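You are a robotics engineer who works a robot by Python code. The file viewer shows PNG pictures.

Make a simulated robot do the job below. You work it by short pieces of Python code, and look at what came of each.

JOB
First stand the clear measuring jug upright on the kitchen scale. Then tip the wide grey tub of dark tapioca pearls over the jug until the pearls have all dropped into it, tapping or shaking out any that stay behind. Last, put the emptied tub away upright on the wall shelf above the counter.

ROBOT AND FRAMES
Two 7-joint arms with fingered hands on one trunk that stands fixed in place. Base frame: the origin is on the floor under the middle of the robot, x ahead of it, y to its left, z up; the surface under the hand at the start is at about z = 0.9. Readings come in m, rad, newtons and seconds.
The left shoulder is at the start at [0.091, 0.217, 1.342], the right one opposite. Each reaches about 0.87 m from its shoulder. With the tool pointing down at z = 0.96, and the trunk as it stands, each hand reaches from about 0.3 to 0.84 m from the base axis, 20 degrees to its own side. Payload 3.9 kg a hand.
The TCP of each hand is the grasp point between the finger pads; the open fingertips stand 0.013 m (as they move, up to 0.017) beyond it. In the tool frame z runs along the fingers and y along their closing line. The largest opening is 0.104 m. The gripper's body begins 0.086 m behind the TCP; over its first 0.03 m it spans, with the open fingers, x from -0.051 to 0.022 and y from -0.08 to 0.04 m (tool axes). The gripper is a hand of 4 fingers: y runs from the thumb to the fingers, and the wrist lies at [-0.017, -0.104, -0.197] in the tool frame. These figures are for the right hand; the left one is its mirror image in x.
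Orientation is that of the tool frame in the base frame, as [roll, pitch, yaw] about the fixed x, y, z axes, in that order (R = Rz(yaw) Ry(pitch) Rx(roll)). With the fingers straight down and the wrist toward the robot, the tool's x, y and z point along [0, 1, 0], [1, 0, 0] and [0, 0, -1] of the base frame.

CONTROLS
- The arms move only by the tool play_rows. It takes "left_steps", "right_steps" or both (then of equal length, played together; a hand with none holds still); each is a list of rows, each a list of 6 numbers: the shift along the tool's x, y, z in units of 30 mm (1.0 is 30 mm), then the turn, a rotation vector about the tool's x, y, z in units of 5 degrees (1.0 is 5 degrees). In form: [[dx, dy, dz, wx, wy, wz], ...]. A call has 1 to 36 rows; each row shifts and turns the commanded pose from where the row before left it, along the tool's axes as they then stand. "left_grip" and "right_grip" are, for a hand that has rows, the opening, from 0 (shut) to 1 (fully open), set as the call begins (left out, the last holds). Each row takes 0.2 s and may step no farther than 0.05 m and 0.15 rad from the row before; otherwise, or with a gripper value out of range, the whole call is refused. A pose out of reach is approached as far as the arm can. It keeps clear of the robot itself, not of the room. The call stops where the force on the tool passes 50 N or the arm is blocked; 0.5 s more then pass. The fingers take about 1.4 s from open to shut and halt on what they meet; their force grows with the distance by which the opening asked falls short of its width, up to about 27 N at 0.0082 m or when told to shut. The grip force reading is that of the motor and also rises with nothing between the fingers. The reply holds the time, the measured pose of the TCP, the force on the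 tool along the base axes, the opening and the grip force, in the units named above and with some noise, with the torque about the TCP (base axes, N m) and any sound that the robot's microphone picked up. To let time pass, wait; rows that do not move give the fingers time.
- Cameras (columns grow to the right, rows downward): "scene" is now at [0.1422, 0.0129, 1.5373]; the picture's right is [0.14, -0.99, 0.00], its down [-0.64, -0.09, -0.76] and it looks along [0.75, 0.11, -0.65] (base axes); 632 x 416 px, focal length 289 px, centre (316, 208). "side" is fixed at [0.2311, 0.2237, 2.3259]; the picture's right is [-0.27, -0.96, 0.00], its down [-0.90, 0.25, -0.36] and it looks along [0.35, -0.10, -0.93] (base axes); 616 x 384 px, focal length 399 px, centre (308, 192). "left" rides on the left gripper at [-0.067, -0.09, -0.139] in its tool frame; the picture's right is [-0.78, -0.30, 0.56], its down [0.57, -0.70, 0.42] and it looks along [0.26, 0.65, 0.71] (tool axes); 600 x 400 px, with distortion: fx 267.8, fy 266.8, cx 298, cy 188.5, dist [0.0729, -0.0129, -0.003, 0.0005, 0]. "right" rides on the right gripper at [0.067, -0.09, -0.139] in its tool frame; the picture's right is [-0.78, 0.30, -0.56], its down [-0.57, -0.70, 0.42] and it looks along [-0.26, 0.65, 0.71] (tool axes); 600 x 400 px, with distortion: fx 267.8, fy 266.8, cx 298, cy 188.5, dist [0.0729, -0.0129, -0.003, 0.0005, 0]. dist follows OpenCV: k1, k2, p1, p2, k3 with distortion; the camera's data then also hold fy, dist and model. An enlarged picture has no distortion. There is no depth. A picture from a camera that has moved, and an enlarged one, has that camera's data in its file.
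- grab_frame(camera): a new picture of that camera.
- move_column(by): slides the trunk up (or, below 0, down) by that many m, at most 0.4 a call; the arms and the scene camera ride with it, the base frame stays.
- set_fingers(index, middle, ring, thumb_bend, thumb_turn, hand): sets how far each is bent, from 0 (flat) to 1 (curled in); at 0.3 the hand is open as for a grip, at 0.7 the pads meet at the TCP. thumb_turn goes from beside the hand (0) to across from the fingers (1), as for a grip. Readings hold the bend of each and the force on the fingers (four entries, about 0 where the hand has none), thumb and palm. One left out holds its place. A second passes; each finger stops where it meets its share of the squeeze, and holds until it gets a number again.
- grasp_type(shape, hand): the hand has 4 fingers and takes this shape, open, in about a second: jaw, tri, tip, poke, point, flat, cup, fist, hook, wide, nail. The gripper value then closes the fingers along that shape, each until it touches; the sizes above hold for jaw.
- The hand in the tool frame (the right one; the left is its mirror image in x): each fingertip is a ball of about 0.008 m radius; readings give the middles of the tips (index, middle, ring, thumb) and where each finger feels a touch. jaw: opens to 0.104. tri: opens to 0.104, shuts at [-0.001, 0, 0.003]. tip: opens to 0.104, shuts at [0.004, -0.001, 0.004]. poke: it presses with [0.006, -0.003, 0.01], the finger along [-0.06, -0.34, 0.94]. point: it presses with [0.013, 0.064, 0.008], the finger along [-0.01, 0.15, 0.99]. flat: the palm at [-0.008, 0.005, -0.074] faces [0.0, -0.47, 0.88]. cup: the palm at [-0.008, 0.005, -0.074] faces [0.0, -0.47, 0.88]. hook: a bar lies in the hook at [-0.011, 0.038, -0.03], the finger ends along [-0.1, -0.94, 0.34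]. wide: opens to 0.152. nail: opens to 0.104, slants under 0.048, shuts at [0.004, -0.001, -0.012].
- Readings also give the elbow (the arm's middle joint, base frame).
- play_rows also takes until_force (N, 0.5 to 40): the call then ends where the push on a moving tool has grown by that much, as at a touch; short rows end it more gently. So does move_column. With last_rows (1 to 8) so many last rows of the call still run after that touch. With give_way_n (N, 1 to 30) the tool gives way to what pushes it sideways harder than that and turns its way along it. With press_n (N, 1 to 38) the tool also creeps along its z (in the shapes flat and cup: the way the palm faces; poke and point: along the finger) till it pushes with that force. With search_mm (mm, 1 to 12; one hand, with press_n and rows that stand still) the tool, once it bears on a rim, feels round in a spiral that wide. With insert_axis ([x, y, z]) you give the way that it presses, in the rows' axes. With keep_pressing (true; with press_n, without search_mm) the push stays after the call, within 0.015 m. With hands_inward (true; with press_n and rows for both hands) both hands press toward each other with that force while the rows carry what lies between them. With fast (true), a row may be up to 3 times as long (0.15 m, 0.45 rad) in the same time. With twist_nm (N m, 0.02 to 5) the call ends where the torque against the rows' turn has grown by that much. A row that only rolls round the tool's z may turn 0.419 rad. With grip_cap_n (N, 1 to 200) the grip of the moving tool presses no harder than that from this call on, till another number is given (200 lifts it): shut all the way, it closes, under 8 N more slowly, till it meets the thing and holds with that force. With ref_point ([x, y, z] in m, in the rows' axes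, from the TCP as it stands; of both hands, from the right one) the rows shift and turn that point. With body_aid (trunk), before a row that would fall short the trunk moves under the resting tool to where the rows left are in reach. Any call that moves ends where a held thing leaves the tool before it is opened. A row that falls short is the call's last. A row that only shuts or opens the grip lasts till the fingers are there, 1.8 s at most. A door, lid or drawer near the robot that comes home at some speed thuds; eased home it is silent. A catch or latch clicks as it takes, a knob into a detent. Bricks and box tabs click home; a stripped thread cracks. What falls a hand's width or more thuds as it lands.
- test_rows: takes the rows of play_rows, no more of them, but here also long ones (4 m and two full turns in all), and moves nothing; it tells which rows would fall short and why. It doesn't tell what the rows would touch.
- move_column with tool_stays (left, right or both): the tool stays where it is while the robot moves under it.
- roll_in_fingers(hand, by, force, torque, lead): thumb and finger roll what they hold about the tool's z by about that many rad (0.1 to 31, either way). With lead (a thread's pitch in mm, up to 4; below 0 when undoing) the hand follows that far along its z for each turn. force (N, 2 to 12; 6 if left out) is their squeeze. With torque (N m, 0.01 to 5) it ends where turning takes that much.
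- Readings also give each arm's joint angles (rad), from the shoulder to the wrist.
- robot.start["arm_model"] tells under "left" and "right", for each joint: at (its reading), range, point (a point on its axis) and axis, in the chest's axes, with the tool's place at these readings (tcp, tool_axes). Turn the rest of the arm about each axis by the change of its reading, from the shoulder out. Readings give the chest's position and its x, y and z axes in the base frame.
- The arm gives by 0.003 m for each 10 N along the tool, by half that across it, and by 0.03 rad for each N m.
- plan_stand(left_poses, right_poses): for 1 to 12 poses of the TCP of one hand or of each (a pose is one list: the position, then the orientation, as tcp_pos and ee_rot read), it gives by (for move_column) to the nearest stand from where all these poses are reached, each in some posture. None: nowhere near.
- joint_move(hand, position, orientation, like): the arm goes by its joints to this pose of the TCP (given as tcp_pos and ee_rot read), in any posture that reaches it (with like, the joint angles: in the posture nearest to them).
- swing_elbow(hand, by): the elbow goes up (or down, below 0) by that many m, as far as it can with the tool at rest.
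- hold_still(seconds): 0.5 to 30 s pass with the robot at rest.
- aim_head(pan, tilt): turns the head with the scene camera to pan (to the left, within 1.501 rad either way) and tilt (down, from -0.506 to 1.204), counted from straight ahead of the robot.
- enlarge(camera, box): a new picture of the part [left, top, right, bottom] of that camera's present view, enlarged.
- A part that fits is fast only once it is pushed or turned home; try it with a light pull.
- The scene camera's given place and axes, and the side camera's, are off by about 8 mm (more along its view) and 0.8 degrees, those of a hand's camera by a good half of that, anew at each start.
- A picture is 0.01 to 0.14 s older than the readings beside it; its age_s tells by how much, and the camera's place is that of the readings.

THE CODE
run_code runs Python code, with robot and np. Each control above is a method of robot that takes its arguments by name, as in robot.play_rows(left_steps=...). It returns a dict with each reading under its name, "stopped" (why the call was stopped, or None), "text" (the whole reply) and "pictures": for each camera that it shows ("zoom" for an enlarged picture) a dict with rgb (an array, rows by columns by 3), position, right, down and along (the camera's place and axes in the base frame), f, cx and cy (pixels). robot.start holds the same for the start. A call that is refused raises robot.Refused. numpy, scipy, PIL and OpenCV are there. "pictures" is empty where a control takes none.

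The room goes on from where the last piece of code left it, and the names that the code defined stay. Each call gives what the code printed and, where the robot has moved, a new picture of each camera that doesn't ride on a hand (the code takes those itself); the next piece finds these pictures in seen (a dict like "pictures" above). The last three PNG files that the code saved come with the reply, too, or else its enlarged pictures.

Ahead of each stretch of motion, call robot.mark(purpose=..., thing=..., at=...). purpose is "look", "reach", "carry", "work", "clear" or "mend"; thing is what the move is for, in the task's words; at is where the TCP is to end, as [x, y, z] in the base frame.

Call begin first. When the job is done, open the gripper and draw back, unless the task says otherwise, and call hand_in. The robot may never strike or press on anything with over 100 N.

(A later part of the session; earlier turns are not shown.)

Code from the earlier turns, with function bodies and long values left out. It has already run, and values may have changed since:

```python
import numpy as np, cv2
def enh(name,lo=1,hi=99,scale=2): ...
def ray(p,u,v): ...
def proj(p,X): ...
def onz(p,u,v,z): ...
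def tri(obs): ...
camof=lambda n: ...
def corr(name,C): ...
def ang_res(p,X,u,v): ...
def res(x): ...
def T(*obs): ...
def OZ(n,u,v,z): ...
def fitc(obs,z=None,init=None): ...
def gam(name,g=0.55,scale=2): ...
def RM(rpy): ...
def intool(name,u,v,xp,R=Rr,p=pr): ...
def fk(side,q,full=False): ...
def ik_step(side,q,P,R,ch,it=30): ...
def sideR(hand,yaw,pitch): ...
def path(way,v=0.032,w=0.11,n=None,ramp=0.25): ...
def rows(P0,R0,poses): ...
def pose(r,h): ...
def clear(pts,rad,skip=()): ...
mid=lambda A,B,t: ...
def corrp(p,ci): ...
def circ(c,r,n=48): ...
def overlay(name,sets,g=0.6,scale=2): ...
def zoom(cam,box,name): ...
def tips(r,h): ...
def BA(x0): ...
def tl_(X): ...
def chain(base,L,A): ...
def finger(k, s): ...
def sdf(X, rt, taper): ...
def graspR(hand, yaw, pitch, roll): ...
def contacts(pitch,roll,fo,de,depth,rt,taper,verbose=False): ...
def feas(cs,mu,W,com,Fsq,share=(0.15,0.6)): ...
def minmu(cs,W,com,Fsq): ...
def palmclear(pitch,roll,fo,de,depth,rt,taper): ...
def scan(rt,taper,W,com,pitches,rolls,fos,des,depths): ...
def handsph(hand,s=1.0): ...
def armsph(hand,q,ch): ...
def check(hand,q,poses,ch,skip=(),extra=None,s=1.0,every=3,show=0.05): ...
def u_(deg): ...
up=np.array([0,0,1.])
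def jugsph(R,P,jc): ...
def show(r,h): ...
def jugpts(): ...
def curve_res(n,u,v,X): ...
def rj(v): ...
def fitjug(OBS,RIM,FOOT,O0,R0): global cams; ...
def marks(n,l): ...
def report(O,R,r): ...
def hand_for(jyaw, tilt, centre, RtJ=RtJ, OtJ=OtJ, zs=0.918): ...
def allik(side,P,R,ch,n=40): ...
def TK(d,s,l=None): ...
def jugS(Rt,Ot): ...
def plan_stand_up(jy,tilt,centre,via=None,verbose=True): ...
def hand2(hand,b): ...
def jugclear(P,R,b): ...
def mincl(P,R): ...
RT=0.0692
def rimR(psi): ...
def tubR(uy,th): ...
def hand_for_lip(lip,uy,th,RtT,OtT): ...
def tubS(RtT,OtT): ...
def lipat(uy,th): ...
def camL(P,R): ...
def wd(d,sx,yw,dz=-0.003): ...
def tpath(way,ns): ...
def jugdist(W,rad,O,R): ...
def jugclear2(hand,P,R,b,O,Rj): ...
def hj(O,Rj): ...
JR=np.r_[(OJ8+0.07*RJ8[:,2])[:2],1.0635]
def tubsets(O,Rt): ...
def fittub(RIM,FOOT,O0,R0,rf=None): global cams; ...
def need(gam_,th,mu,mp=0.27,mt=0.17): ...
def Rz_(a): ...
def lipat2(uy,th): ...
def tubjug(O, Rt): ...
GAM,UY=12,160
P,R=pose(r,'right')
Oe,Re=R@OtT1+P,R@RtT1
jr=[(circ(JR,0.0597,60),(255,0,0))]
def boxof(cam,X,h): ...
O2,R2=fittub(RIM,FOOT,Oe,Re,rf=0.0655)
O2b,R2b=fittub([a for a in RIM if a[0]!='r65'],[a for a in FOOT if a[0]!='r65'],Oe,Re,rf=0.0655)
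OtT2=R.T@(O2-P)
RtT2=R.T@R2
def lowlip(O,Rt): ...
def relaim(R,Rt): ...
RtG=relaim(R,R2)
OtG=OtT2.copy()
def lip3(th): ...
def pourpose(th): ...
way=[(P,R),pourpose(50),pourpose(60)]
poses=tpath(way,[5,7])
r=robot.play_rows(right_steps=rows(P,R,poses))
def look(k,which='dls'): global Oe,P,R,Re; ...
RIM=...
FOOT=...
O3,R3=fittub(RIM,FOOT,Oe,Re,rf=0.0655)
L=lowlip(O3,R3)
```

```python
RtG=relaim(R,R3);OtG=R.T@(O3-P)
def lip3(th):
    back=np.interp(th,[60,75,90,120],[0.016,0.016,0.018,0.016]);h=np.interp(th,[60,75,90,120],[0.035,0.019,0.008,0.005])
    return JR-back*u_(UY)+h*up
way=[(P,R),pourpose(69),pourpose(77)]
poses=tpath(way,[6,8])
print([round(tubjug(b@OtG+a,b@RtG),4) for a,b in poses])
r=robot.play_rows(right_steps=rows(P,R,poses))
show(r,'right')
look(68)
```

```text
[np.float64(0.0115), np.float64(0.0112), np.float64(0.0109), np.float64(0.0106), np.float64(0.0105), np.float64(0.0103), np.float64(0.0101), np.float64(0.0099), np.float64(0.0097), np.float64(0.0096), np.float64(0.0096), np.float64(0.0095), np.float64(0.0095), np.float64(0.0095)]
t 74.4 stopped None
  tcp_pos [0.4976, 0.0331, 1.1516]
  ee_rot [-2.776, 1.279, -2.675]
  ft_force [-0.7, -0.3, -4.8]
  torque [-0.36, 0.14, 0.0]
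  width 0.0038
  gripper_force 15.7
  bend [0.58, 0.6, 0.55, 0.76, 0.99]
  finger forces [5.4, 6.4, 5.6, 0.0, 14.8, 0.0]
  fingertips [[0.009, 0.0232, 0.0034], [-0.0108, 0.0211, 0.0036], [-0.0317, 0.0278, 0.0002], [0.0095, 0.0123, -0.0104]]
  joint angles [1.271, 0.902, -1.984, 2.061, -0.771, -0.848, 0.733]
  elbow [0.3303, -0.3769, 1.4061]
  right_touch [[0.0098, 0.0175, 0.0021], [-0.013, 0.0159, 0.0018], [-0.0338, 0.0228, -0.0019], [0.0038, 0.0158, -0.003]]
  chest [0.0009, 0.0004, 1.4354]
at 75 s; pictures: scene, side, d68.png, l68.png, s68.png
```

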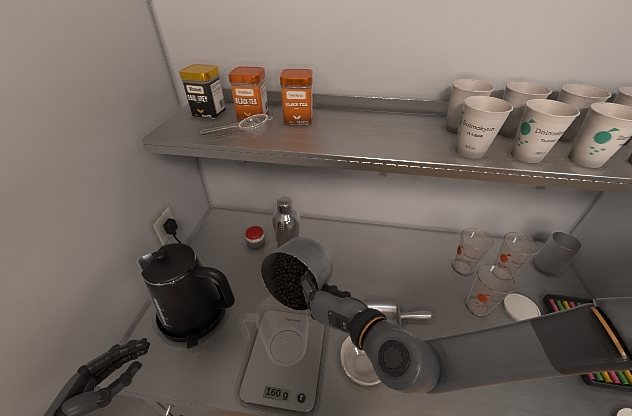

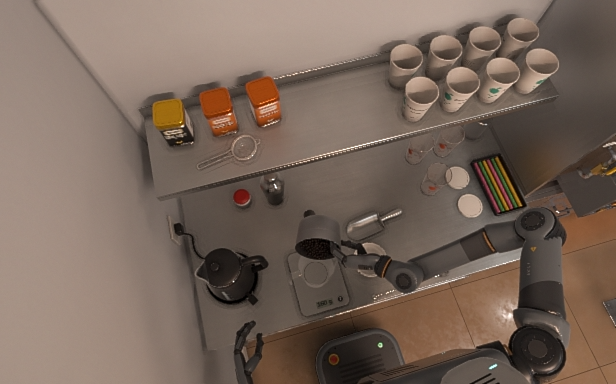

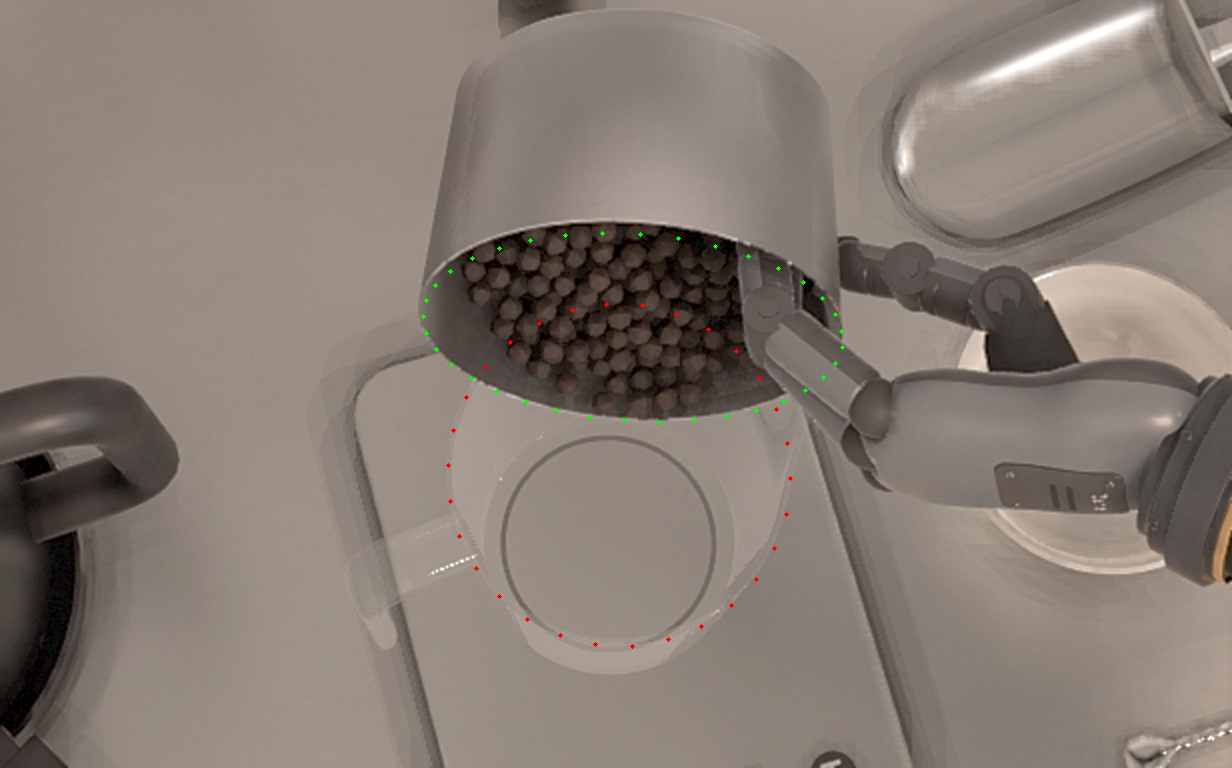

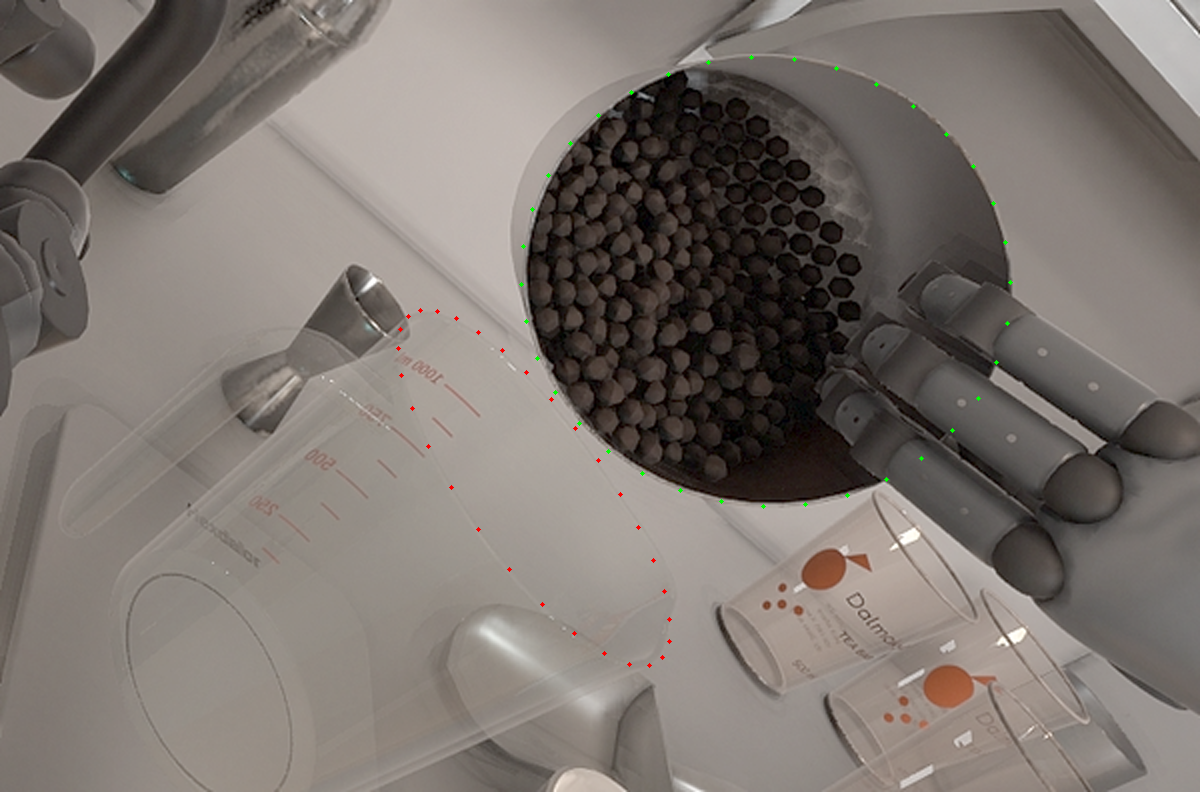

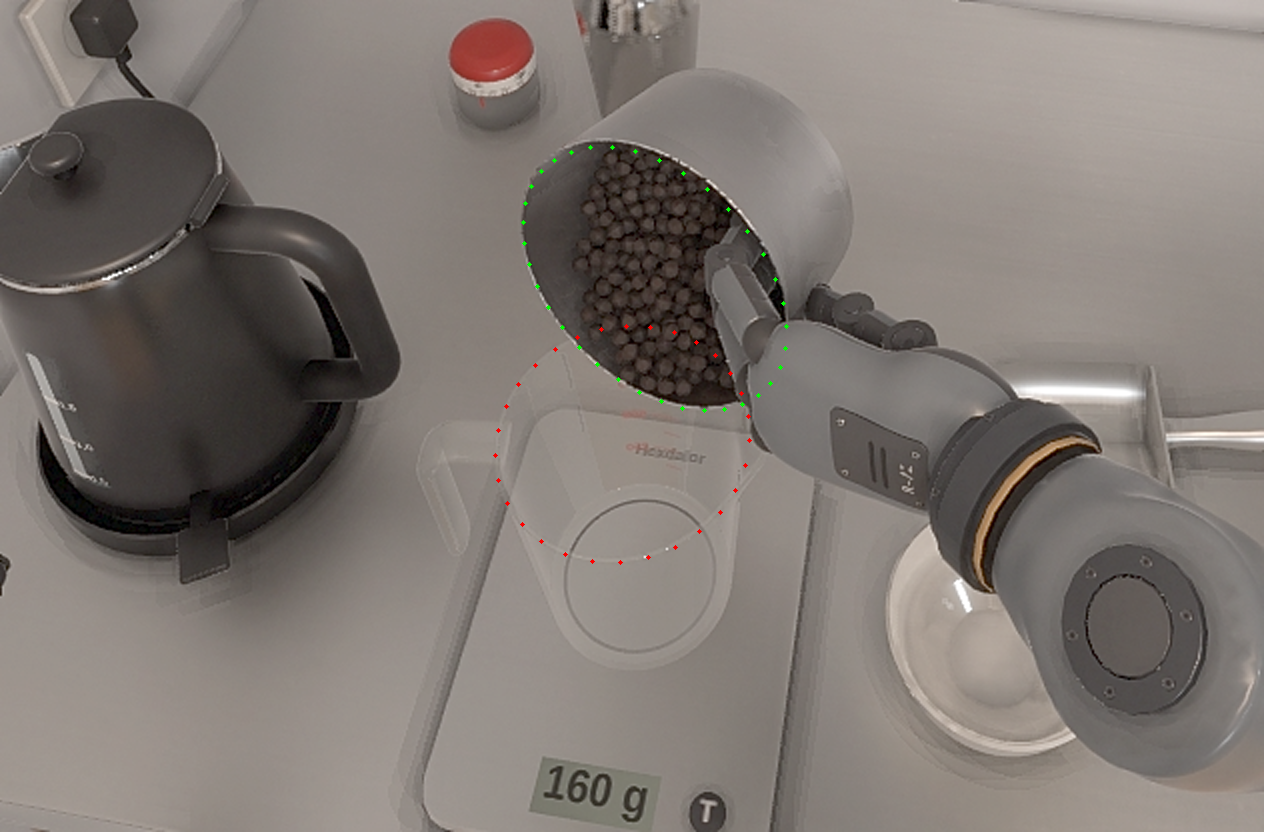

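```python
def lip3(th):
    back=np.interp(th,[60,75,90,120],[0.016,0.015,0.015,0.014]);h=np.interp(th,[60,75,90,120],[0.035,0.018,0.006,0.003])
    return JR-back*u_(UY)+h*up
way=[(P,R),pourpose(84),pourpose(92)]
poses=tpath(way,[8,9])
print([round(tubjug(b@OtG+a,b@RtG),4) for a,b in poses])
r=robot.play_rows(right_steps=rows(P,R,poses))
show(r,'right')
look(69)
```

```text
[np.float64(0.0082), np.float64(0.0082), np.float64(0.0082), np.float64(0.0082), np.float64(0.0082), np.float64(0.0082), np.float64(0.0082), np.float64(0.0081), np.float64(0.0082), np.float64(0.0083), np.float64(0.0084), np.float64(0.0085), np.float64(0.0087), np.float64(0.0089), np.float64(0.0091), np.float64(0.0092), np.float64(0.0093)]
t 79.5 stopped None
  tcp_pos [0.4789, 0.041, 1.153]
  ee_rot [-1.682, 1.353, -1.606]
  ft_force [-0.4, 0.3, -3.5]
  torque [-0.29, 0.12, 0.01]
  width 0.0036
  gripper_force 15.3
  bend [0.57, 0.59, 0.55, 0.76, 0.99]
  finger forces [5.5, 6.5, 4.4, 0.0, 14.7, 0.0]
  fingertips [[0.009, 0.0232, 0.0034], [-0.0108, 0.0211, 0.0036], [-0.0322, 0.0279, 0.0011], [0.0086, 0.0123, -0.0113]]
  joint angles [1.229, 0.792, -2.047, 2.028, -0.878, -1.08, 0.546]
  elbow [0.3369, -0.3594, 1.383]
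  right_touch [[0.0104, 0.0177, 0.0022], [-0.0122, 0.0164, 0.0035], [-0.0336, 0.0226, -0.0005], [0.0055, 0.0164, -0.0046]]
  chest [0.0, -0.0001, 1.4333]
at 81 s; pictures: scene, side, d69.png, l69.png, s69.png
```

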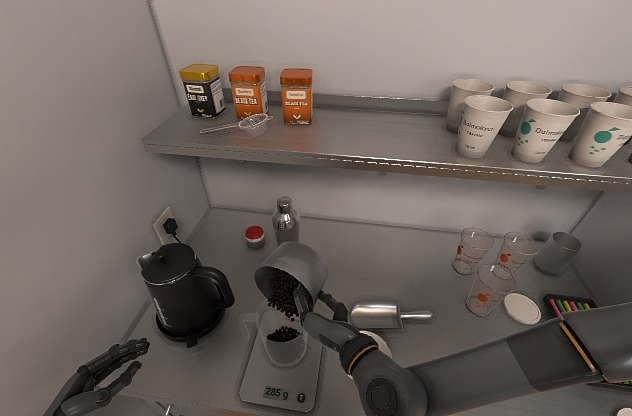

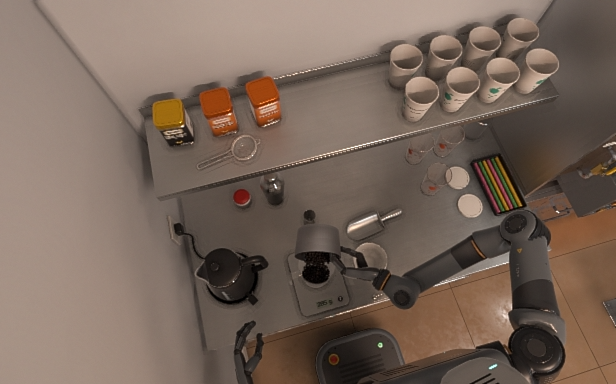

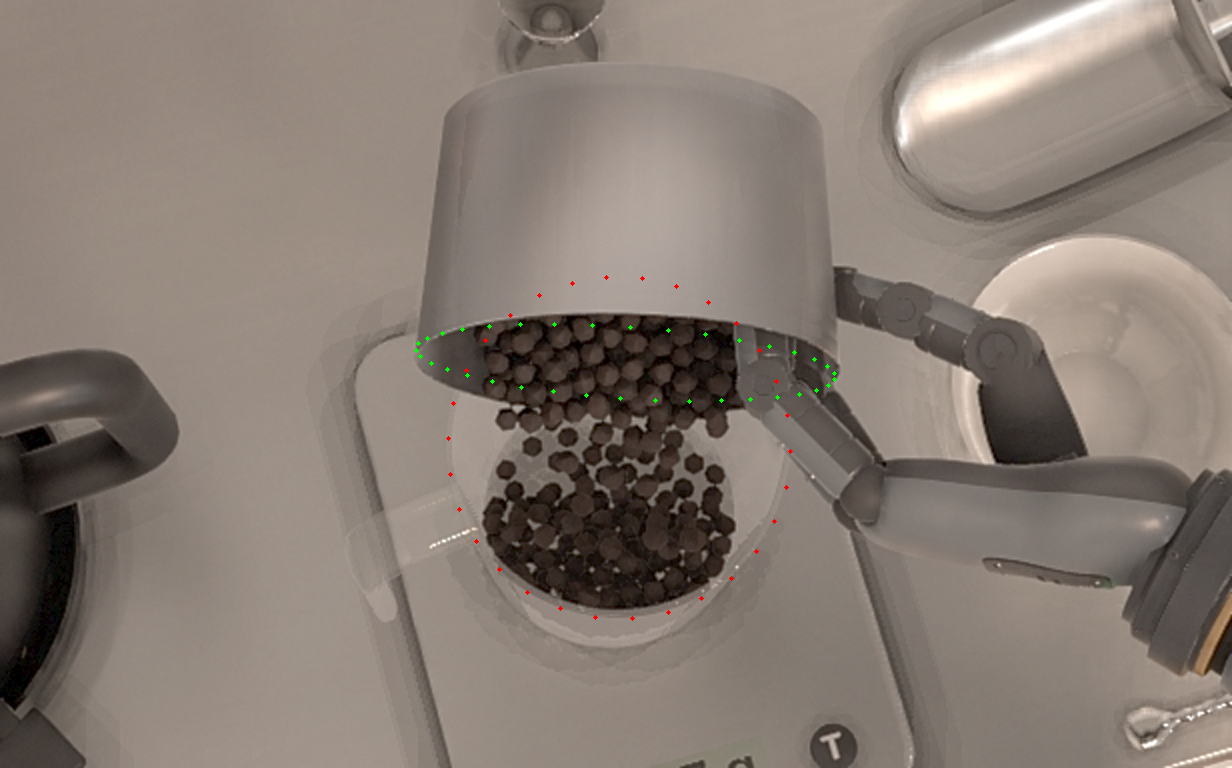

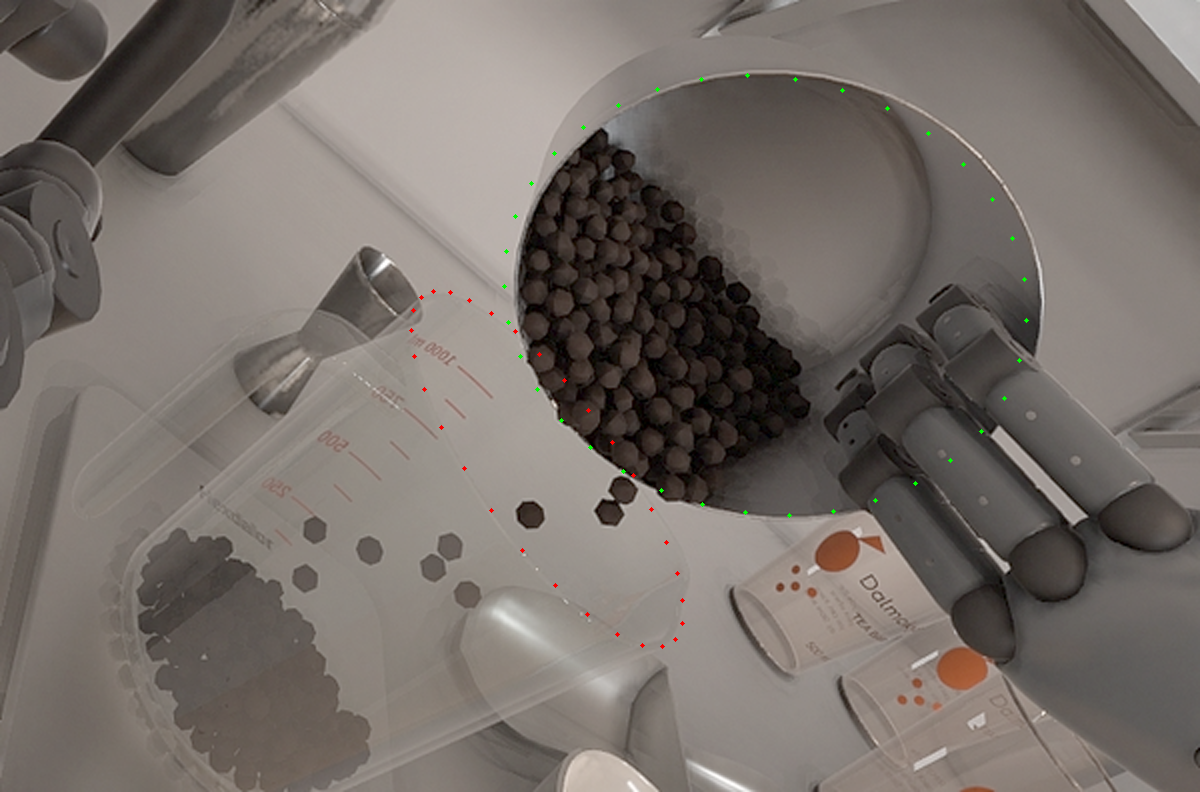

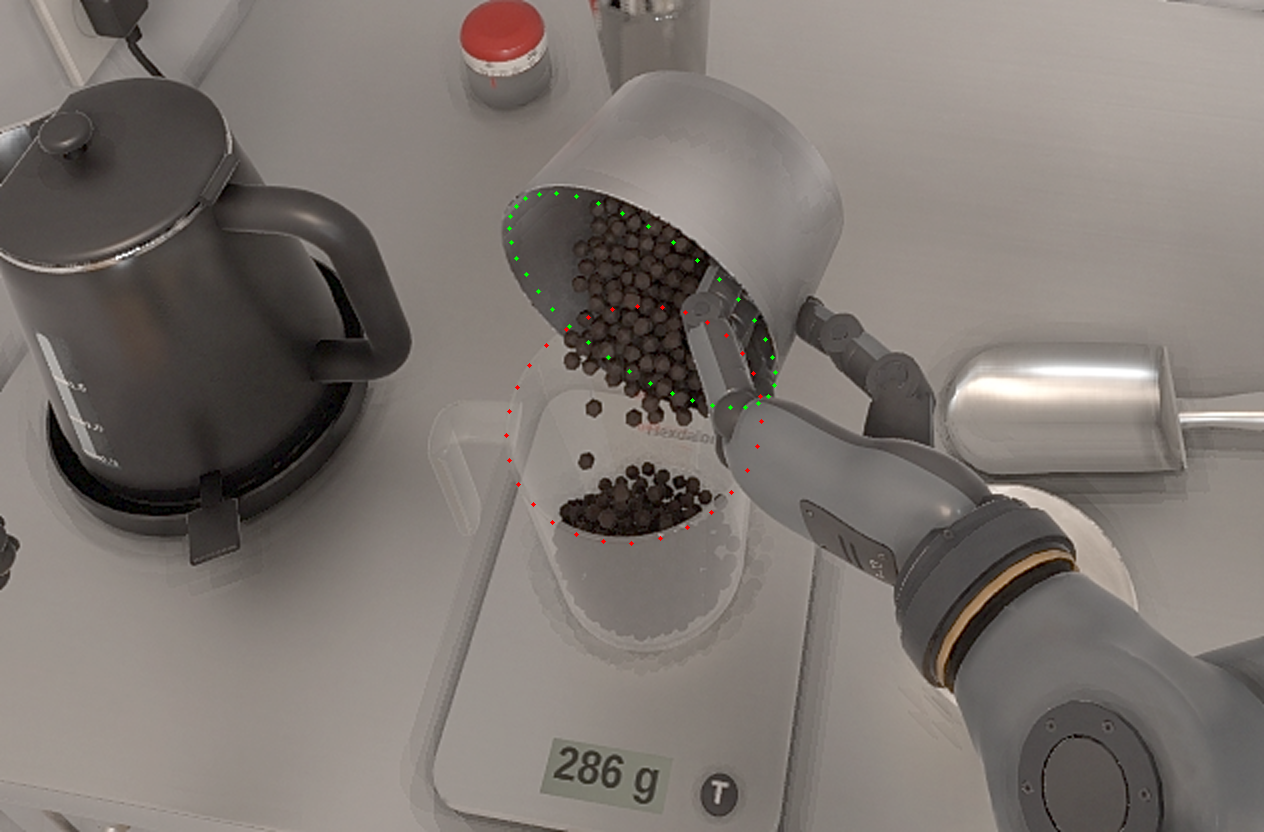

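```python
P,R=pose(r,'right')
def lip3(th):
    back=np.interp(th,[60,75,90,105,130],[0.016,0.015,0.015,0.017,0.016]);h=np.interp(th,[60,75,90,105,130],[0.035,0.018,0.006,0.002,0.002])
    return JR-back*u_(UY)+h*up
way=[(P,R),pourpose(100),pourpose(110)]
poses=tpath(way,[9,9])
print([round(tubjug(b@OtG+a,b@RtG),4) for a,b in poses])
r=robot.play_rows(right_steps=rows(P,R,poses))
show(r,'right')
look(70)
```

```text
[np.float64(0.0093), np.float64(0.0095), np.float64(0.0098), np.float64(0.0102), np.float64(0.0107), np.float64(0.0112), np.float64(0.0117), np.float64(0.0123), np.float64(0.0127), np.float64(0.0132), np.float64(0.0138), np.float64(0.0146), np.float64(0.0154), np.float64(0.0162), np.float64(0.017), np.float64(0.0176), np.float64(0.0181), np.float64(0.0182)]
t 88.0 stopped None
  tcp_pos [0.4547, 0.0492, 1.1572]
  ee_rot [-0.932, 1.147, -0.895]
  ft_force [-0.1, 0.4, -2.8]
  torque [-0.19, 0.1, 0.04]
  width 0.0046
  gripper_force 14.1
  bend [0.57, 0.61, 0.59, 0.76, 0.99]
  finger forces [6.4, 5.6, 2.6, 0.0, 13.7, 0.0]
  fingertips [[0.0089, 0.0256, 0.0036], [-0.0109, 0.0207, 0.0047], [-0.0313, 0.023, 0.0001], [0.0086, 0.0123, -0.0113]]
  joint angles [1.182, 0.663, -2.105, 1.95, -0.988, -1.299, 0.321]
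  elbow [0.3431, -0.3312, 1.3524]
  right_touch [[0.0107, 0.0198, 0.0033], [-0.0127, 0.0132, 0.0036], [-0.0316, 0.0178, -0.0018], [0.0056, 0.0161, -0.0038]]
  chest [0.0001, 0.0004, 1.432]
at 90 s; pictures: scene, side, d70.png, l70.png, s70.png
```

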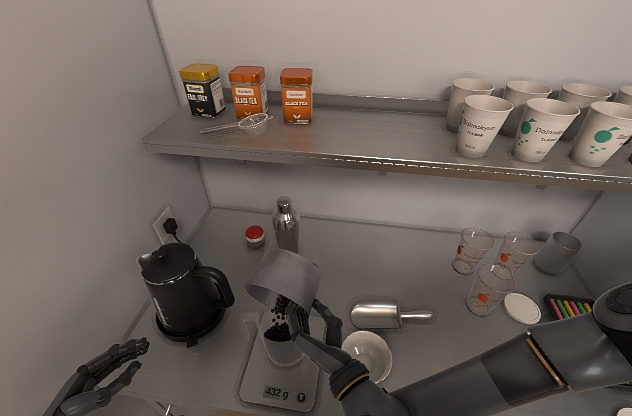

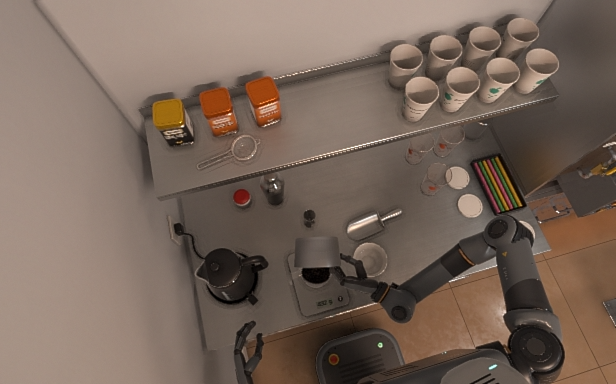

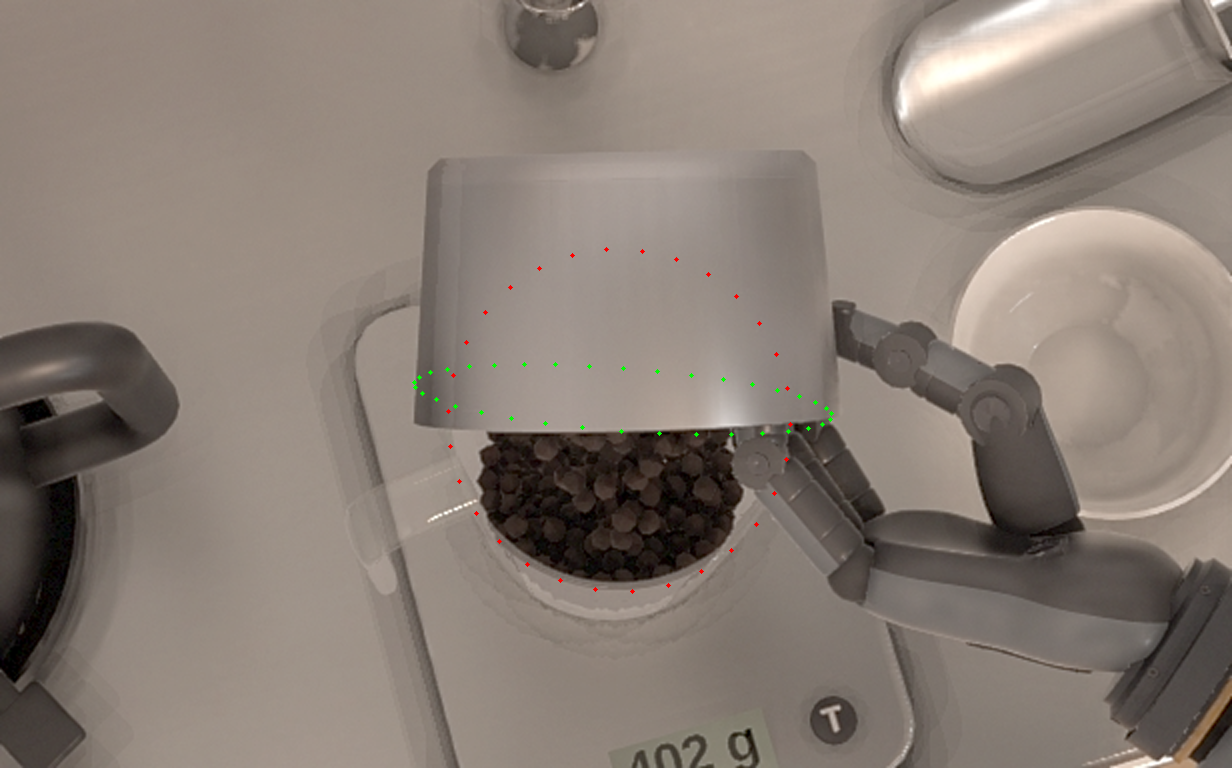

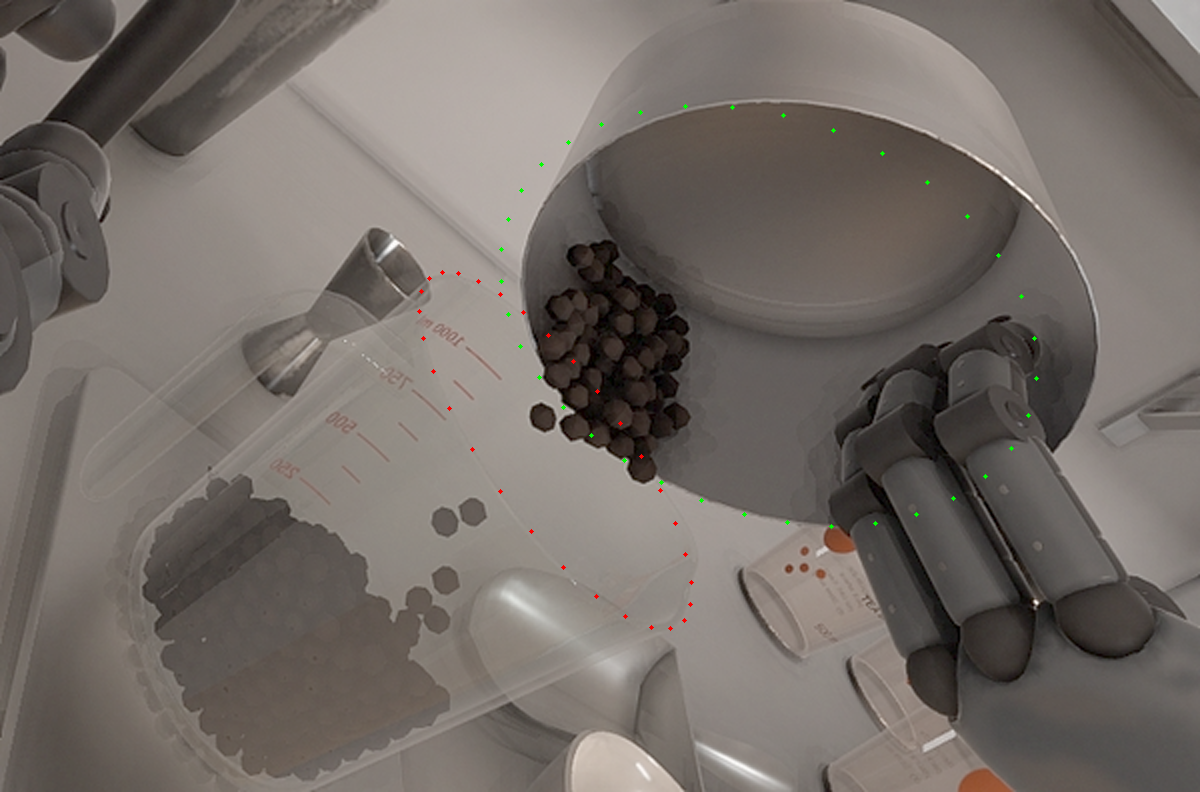

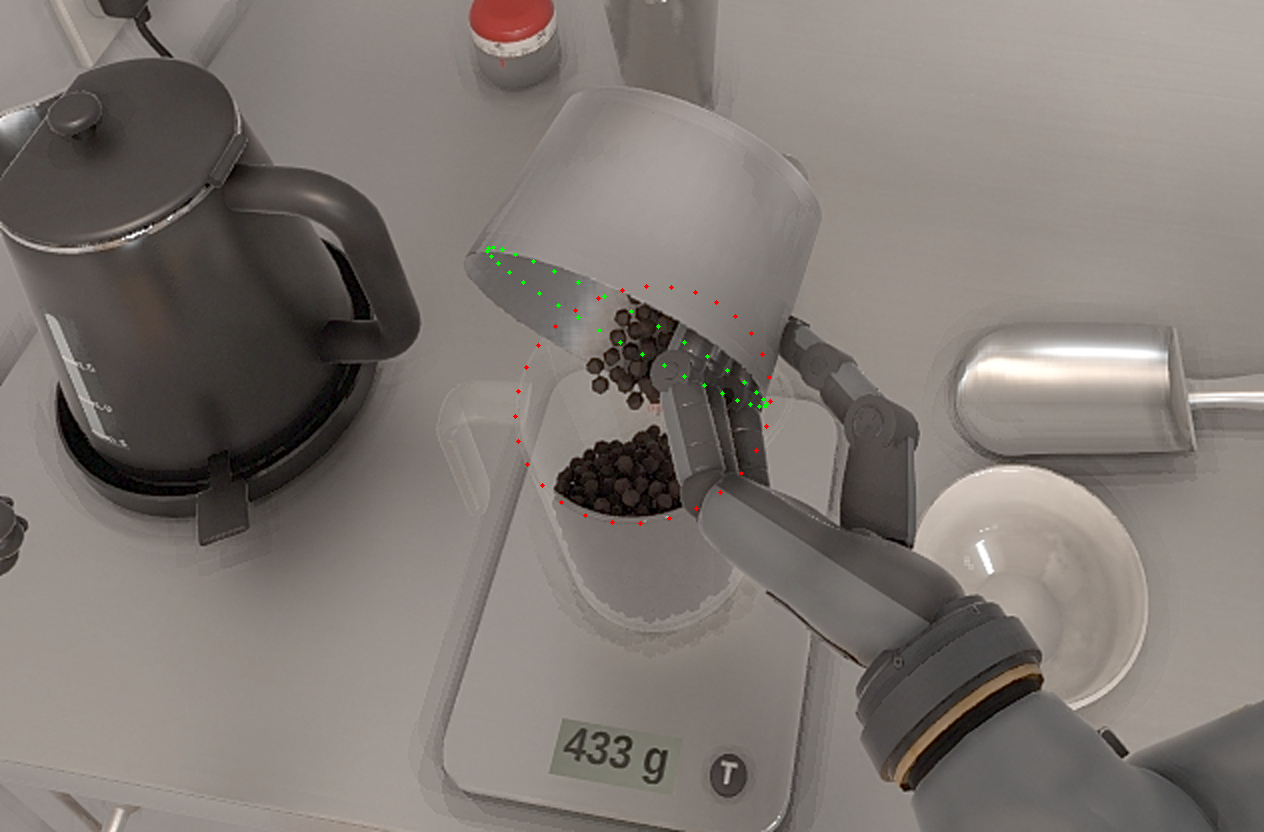

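```python
r=robot.hold_still(seconds=0.5)
show(r,'right')
look(71,'lsr')
```

```text
t 94.0 stopped None
  tcp_pos [0.4544, 0.0492, 1.1573]
  ee_rot [-0.928, 1.146, -0.892]
  ft_force [0.2, 0.2, -0.9]
  torque [-0.11, 0.06, 0.02]
  width 0.0055
  gripper_force 12.2
  bend [0.55, 0.6, 0.6, 0.76, 0.98]
  finger forces [5.9, 4.5, 2.3, 0.0, 12.1, 0.0]
  fingertips [[0.009, 0.0261, 0.0033], [-0.0102, 0.0202, 0.0046], [-0.0308, 0.0217, -0.0009], [0.0099, 0.0129, -0.0109]]
  joint angles [1.182, 0.663, -2.105, 1.95, -0.99, -1.299, 0.321]
  elbow [0.3431, -0.3312, 1.3524]
  right_touch [[0.0108, 0.0215, 0.0028], [-0.0111, 0.0133, 0.0049], [-0.0324, 0.0167, -0.0025], [0.0049, 0.0178, -0.0046]]
  chest [-0.0, 0.0004, 1.432]
at 96 s; pictures: scene, side, l71.png, s71.png, r71.png
```

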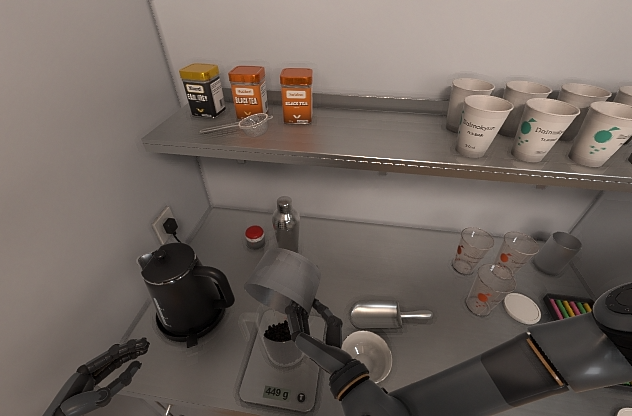

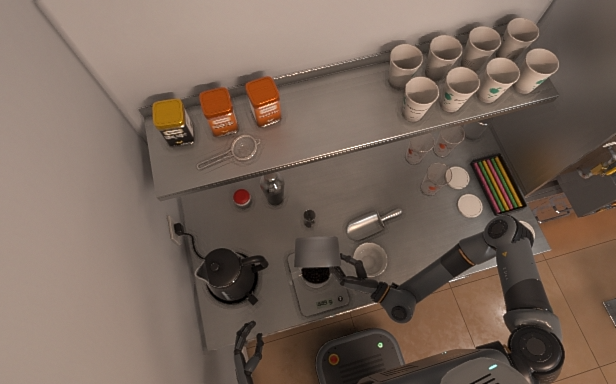

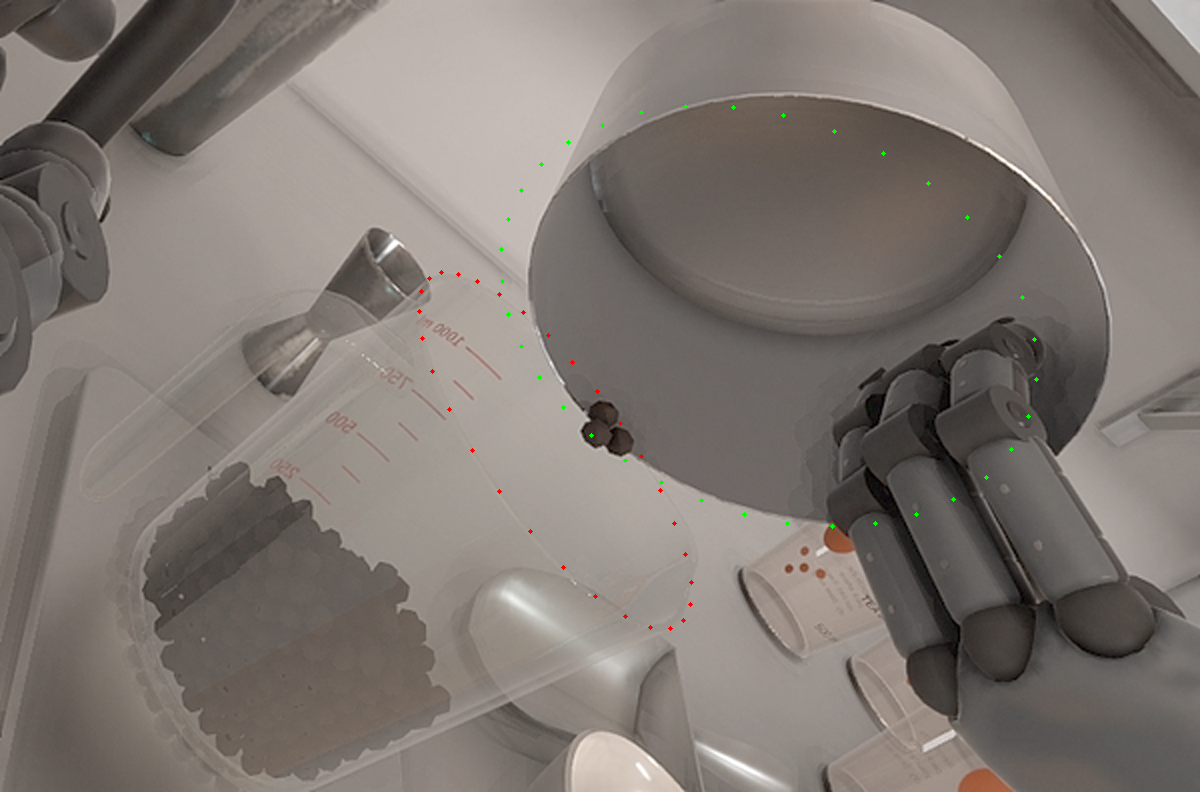

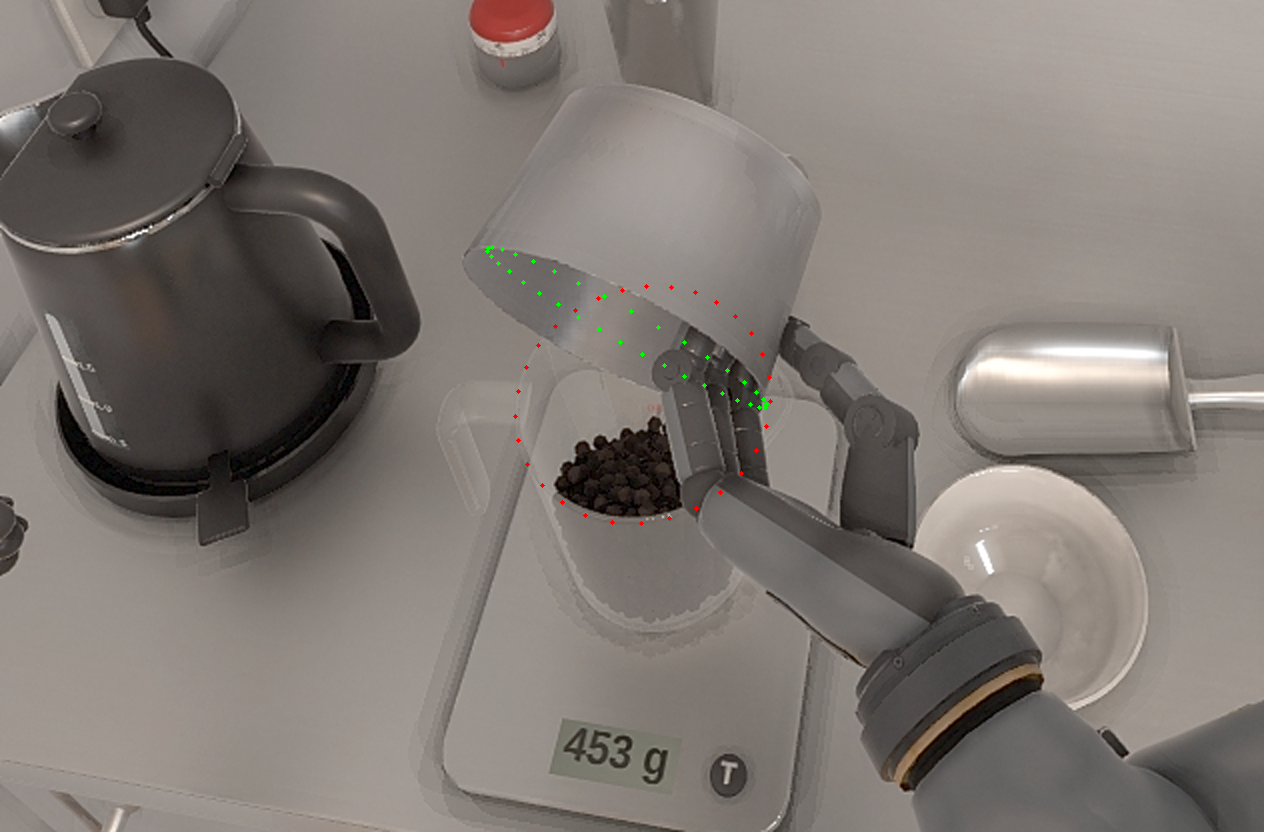

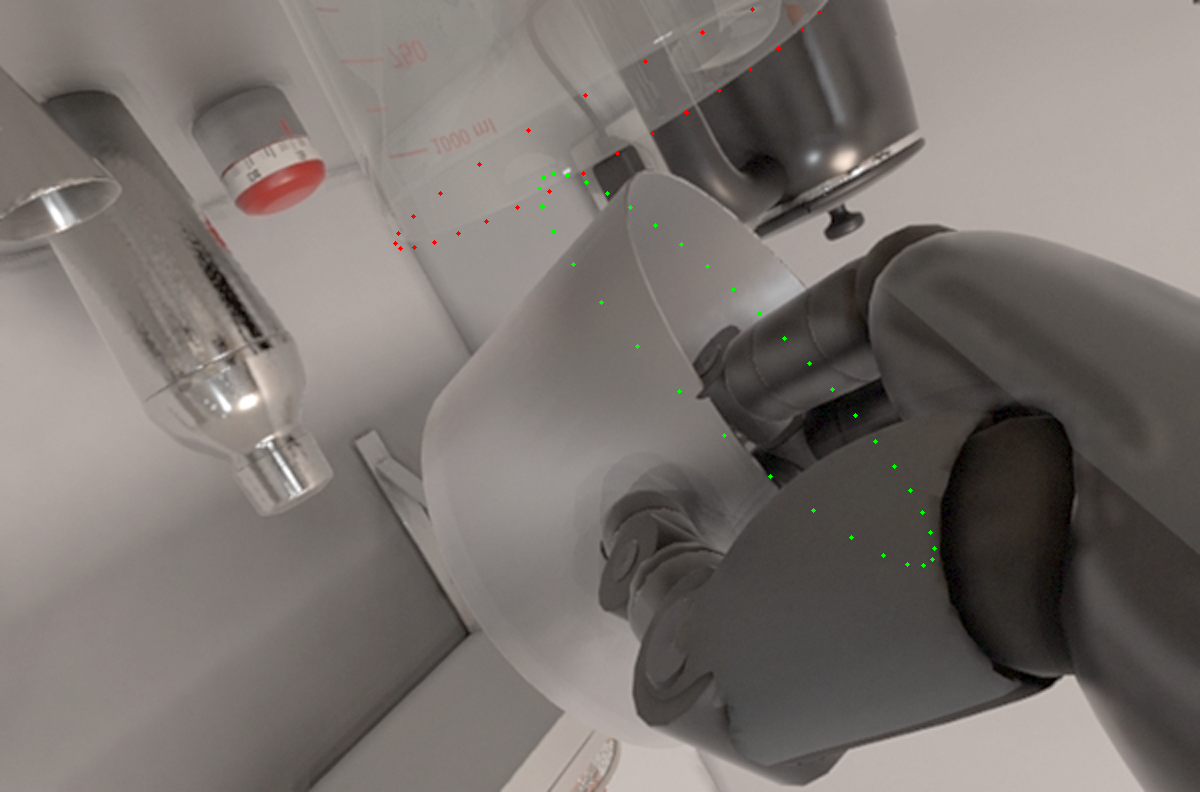

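```python
zoom('left',boxof('left',(Oe+JR)/2-0.02*up,85),'l72');gam('l72',0.5)
zoom('scene',[225,240,345,416],'s72');gam('s72',0.6)
zoom('side',[265,215,395,325],'d72');gam('d72',0.6)
```

```text
at 96 s; pictures: l72.png, s72.png, d72.png
```

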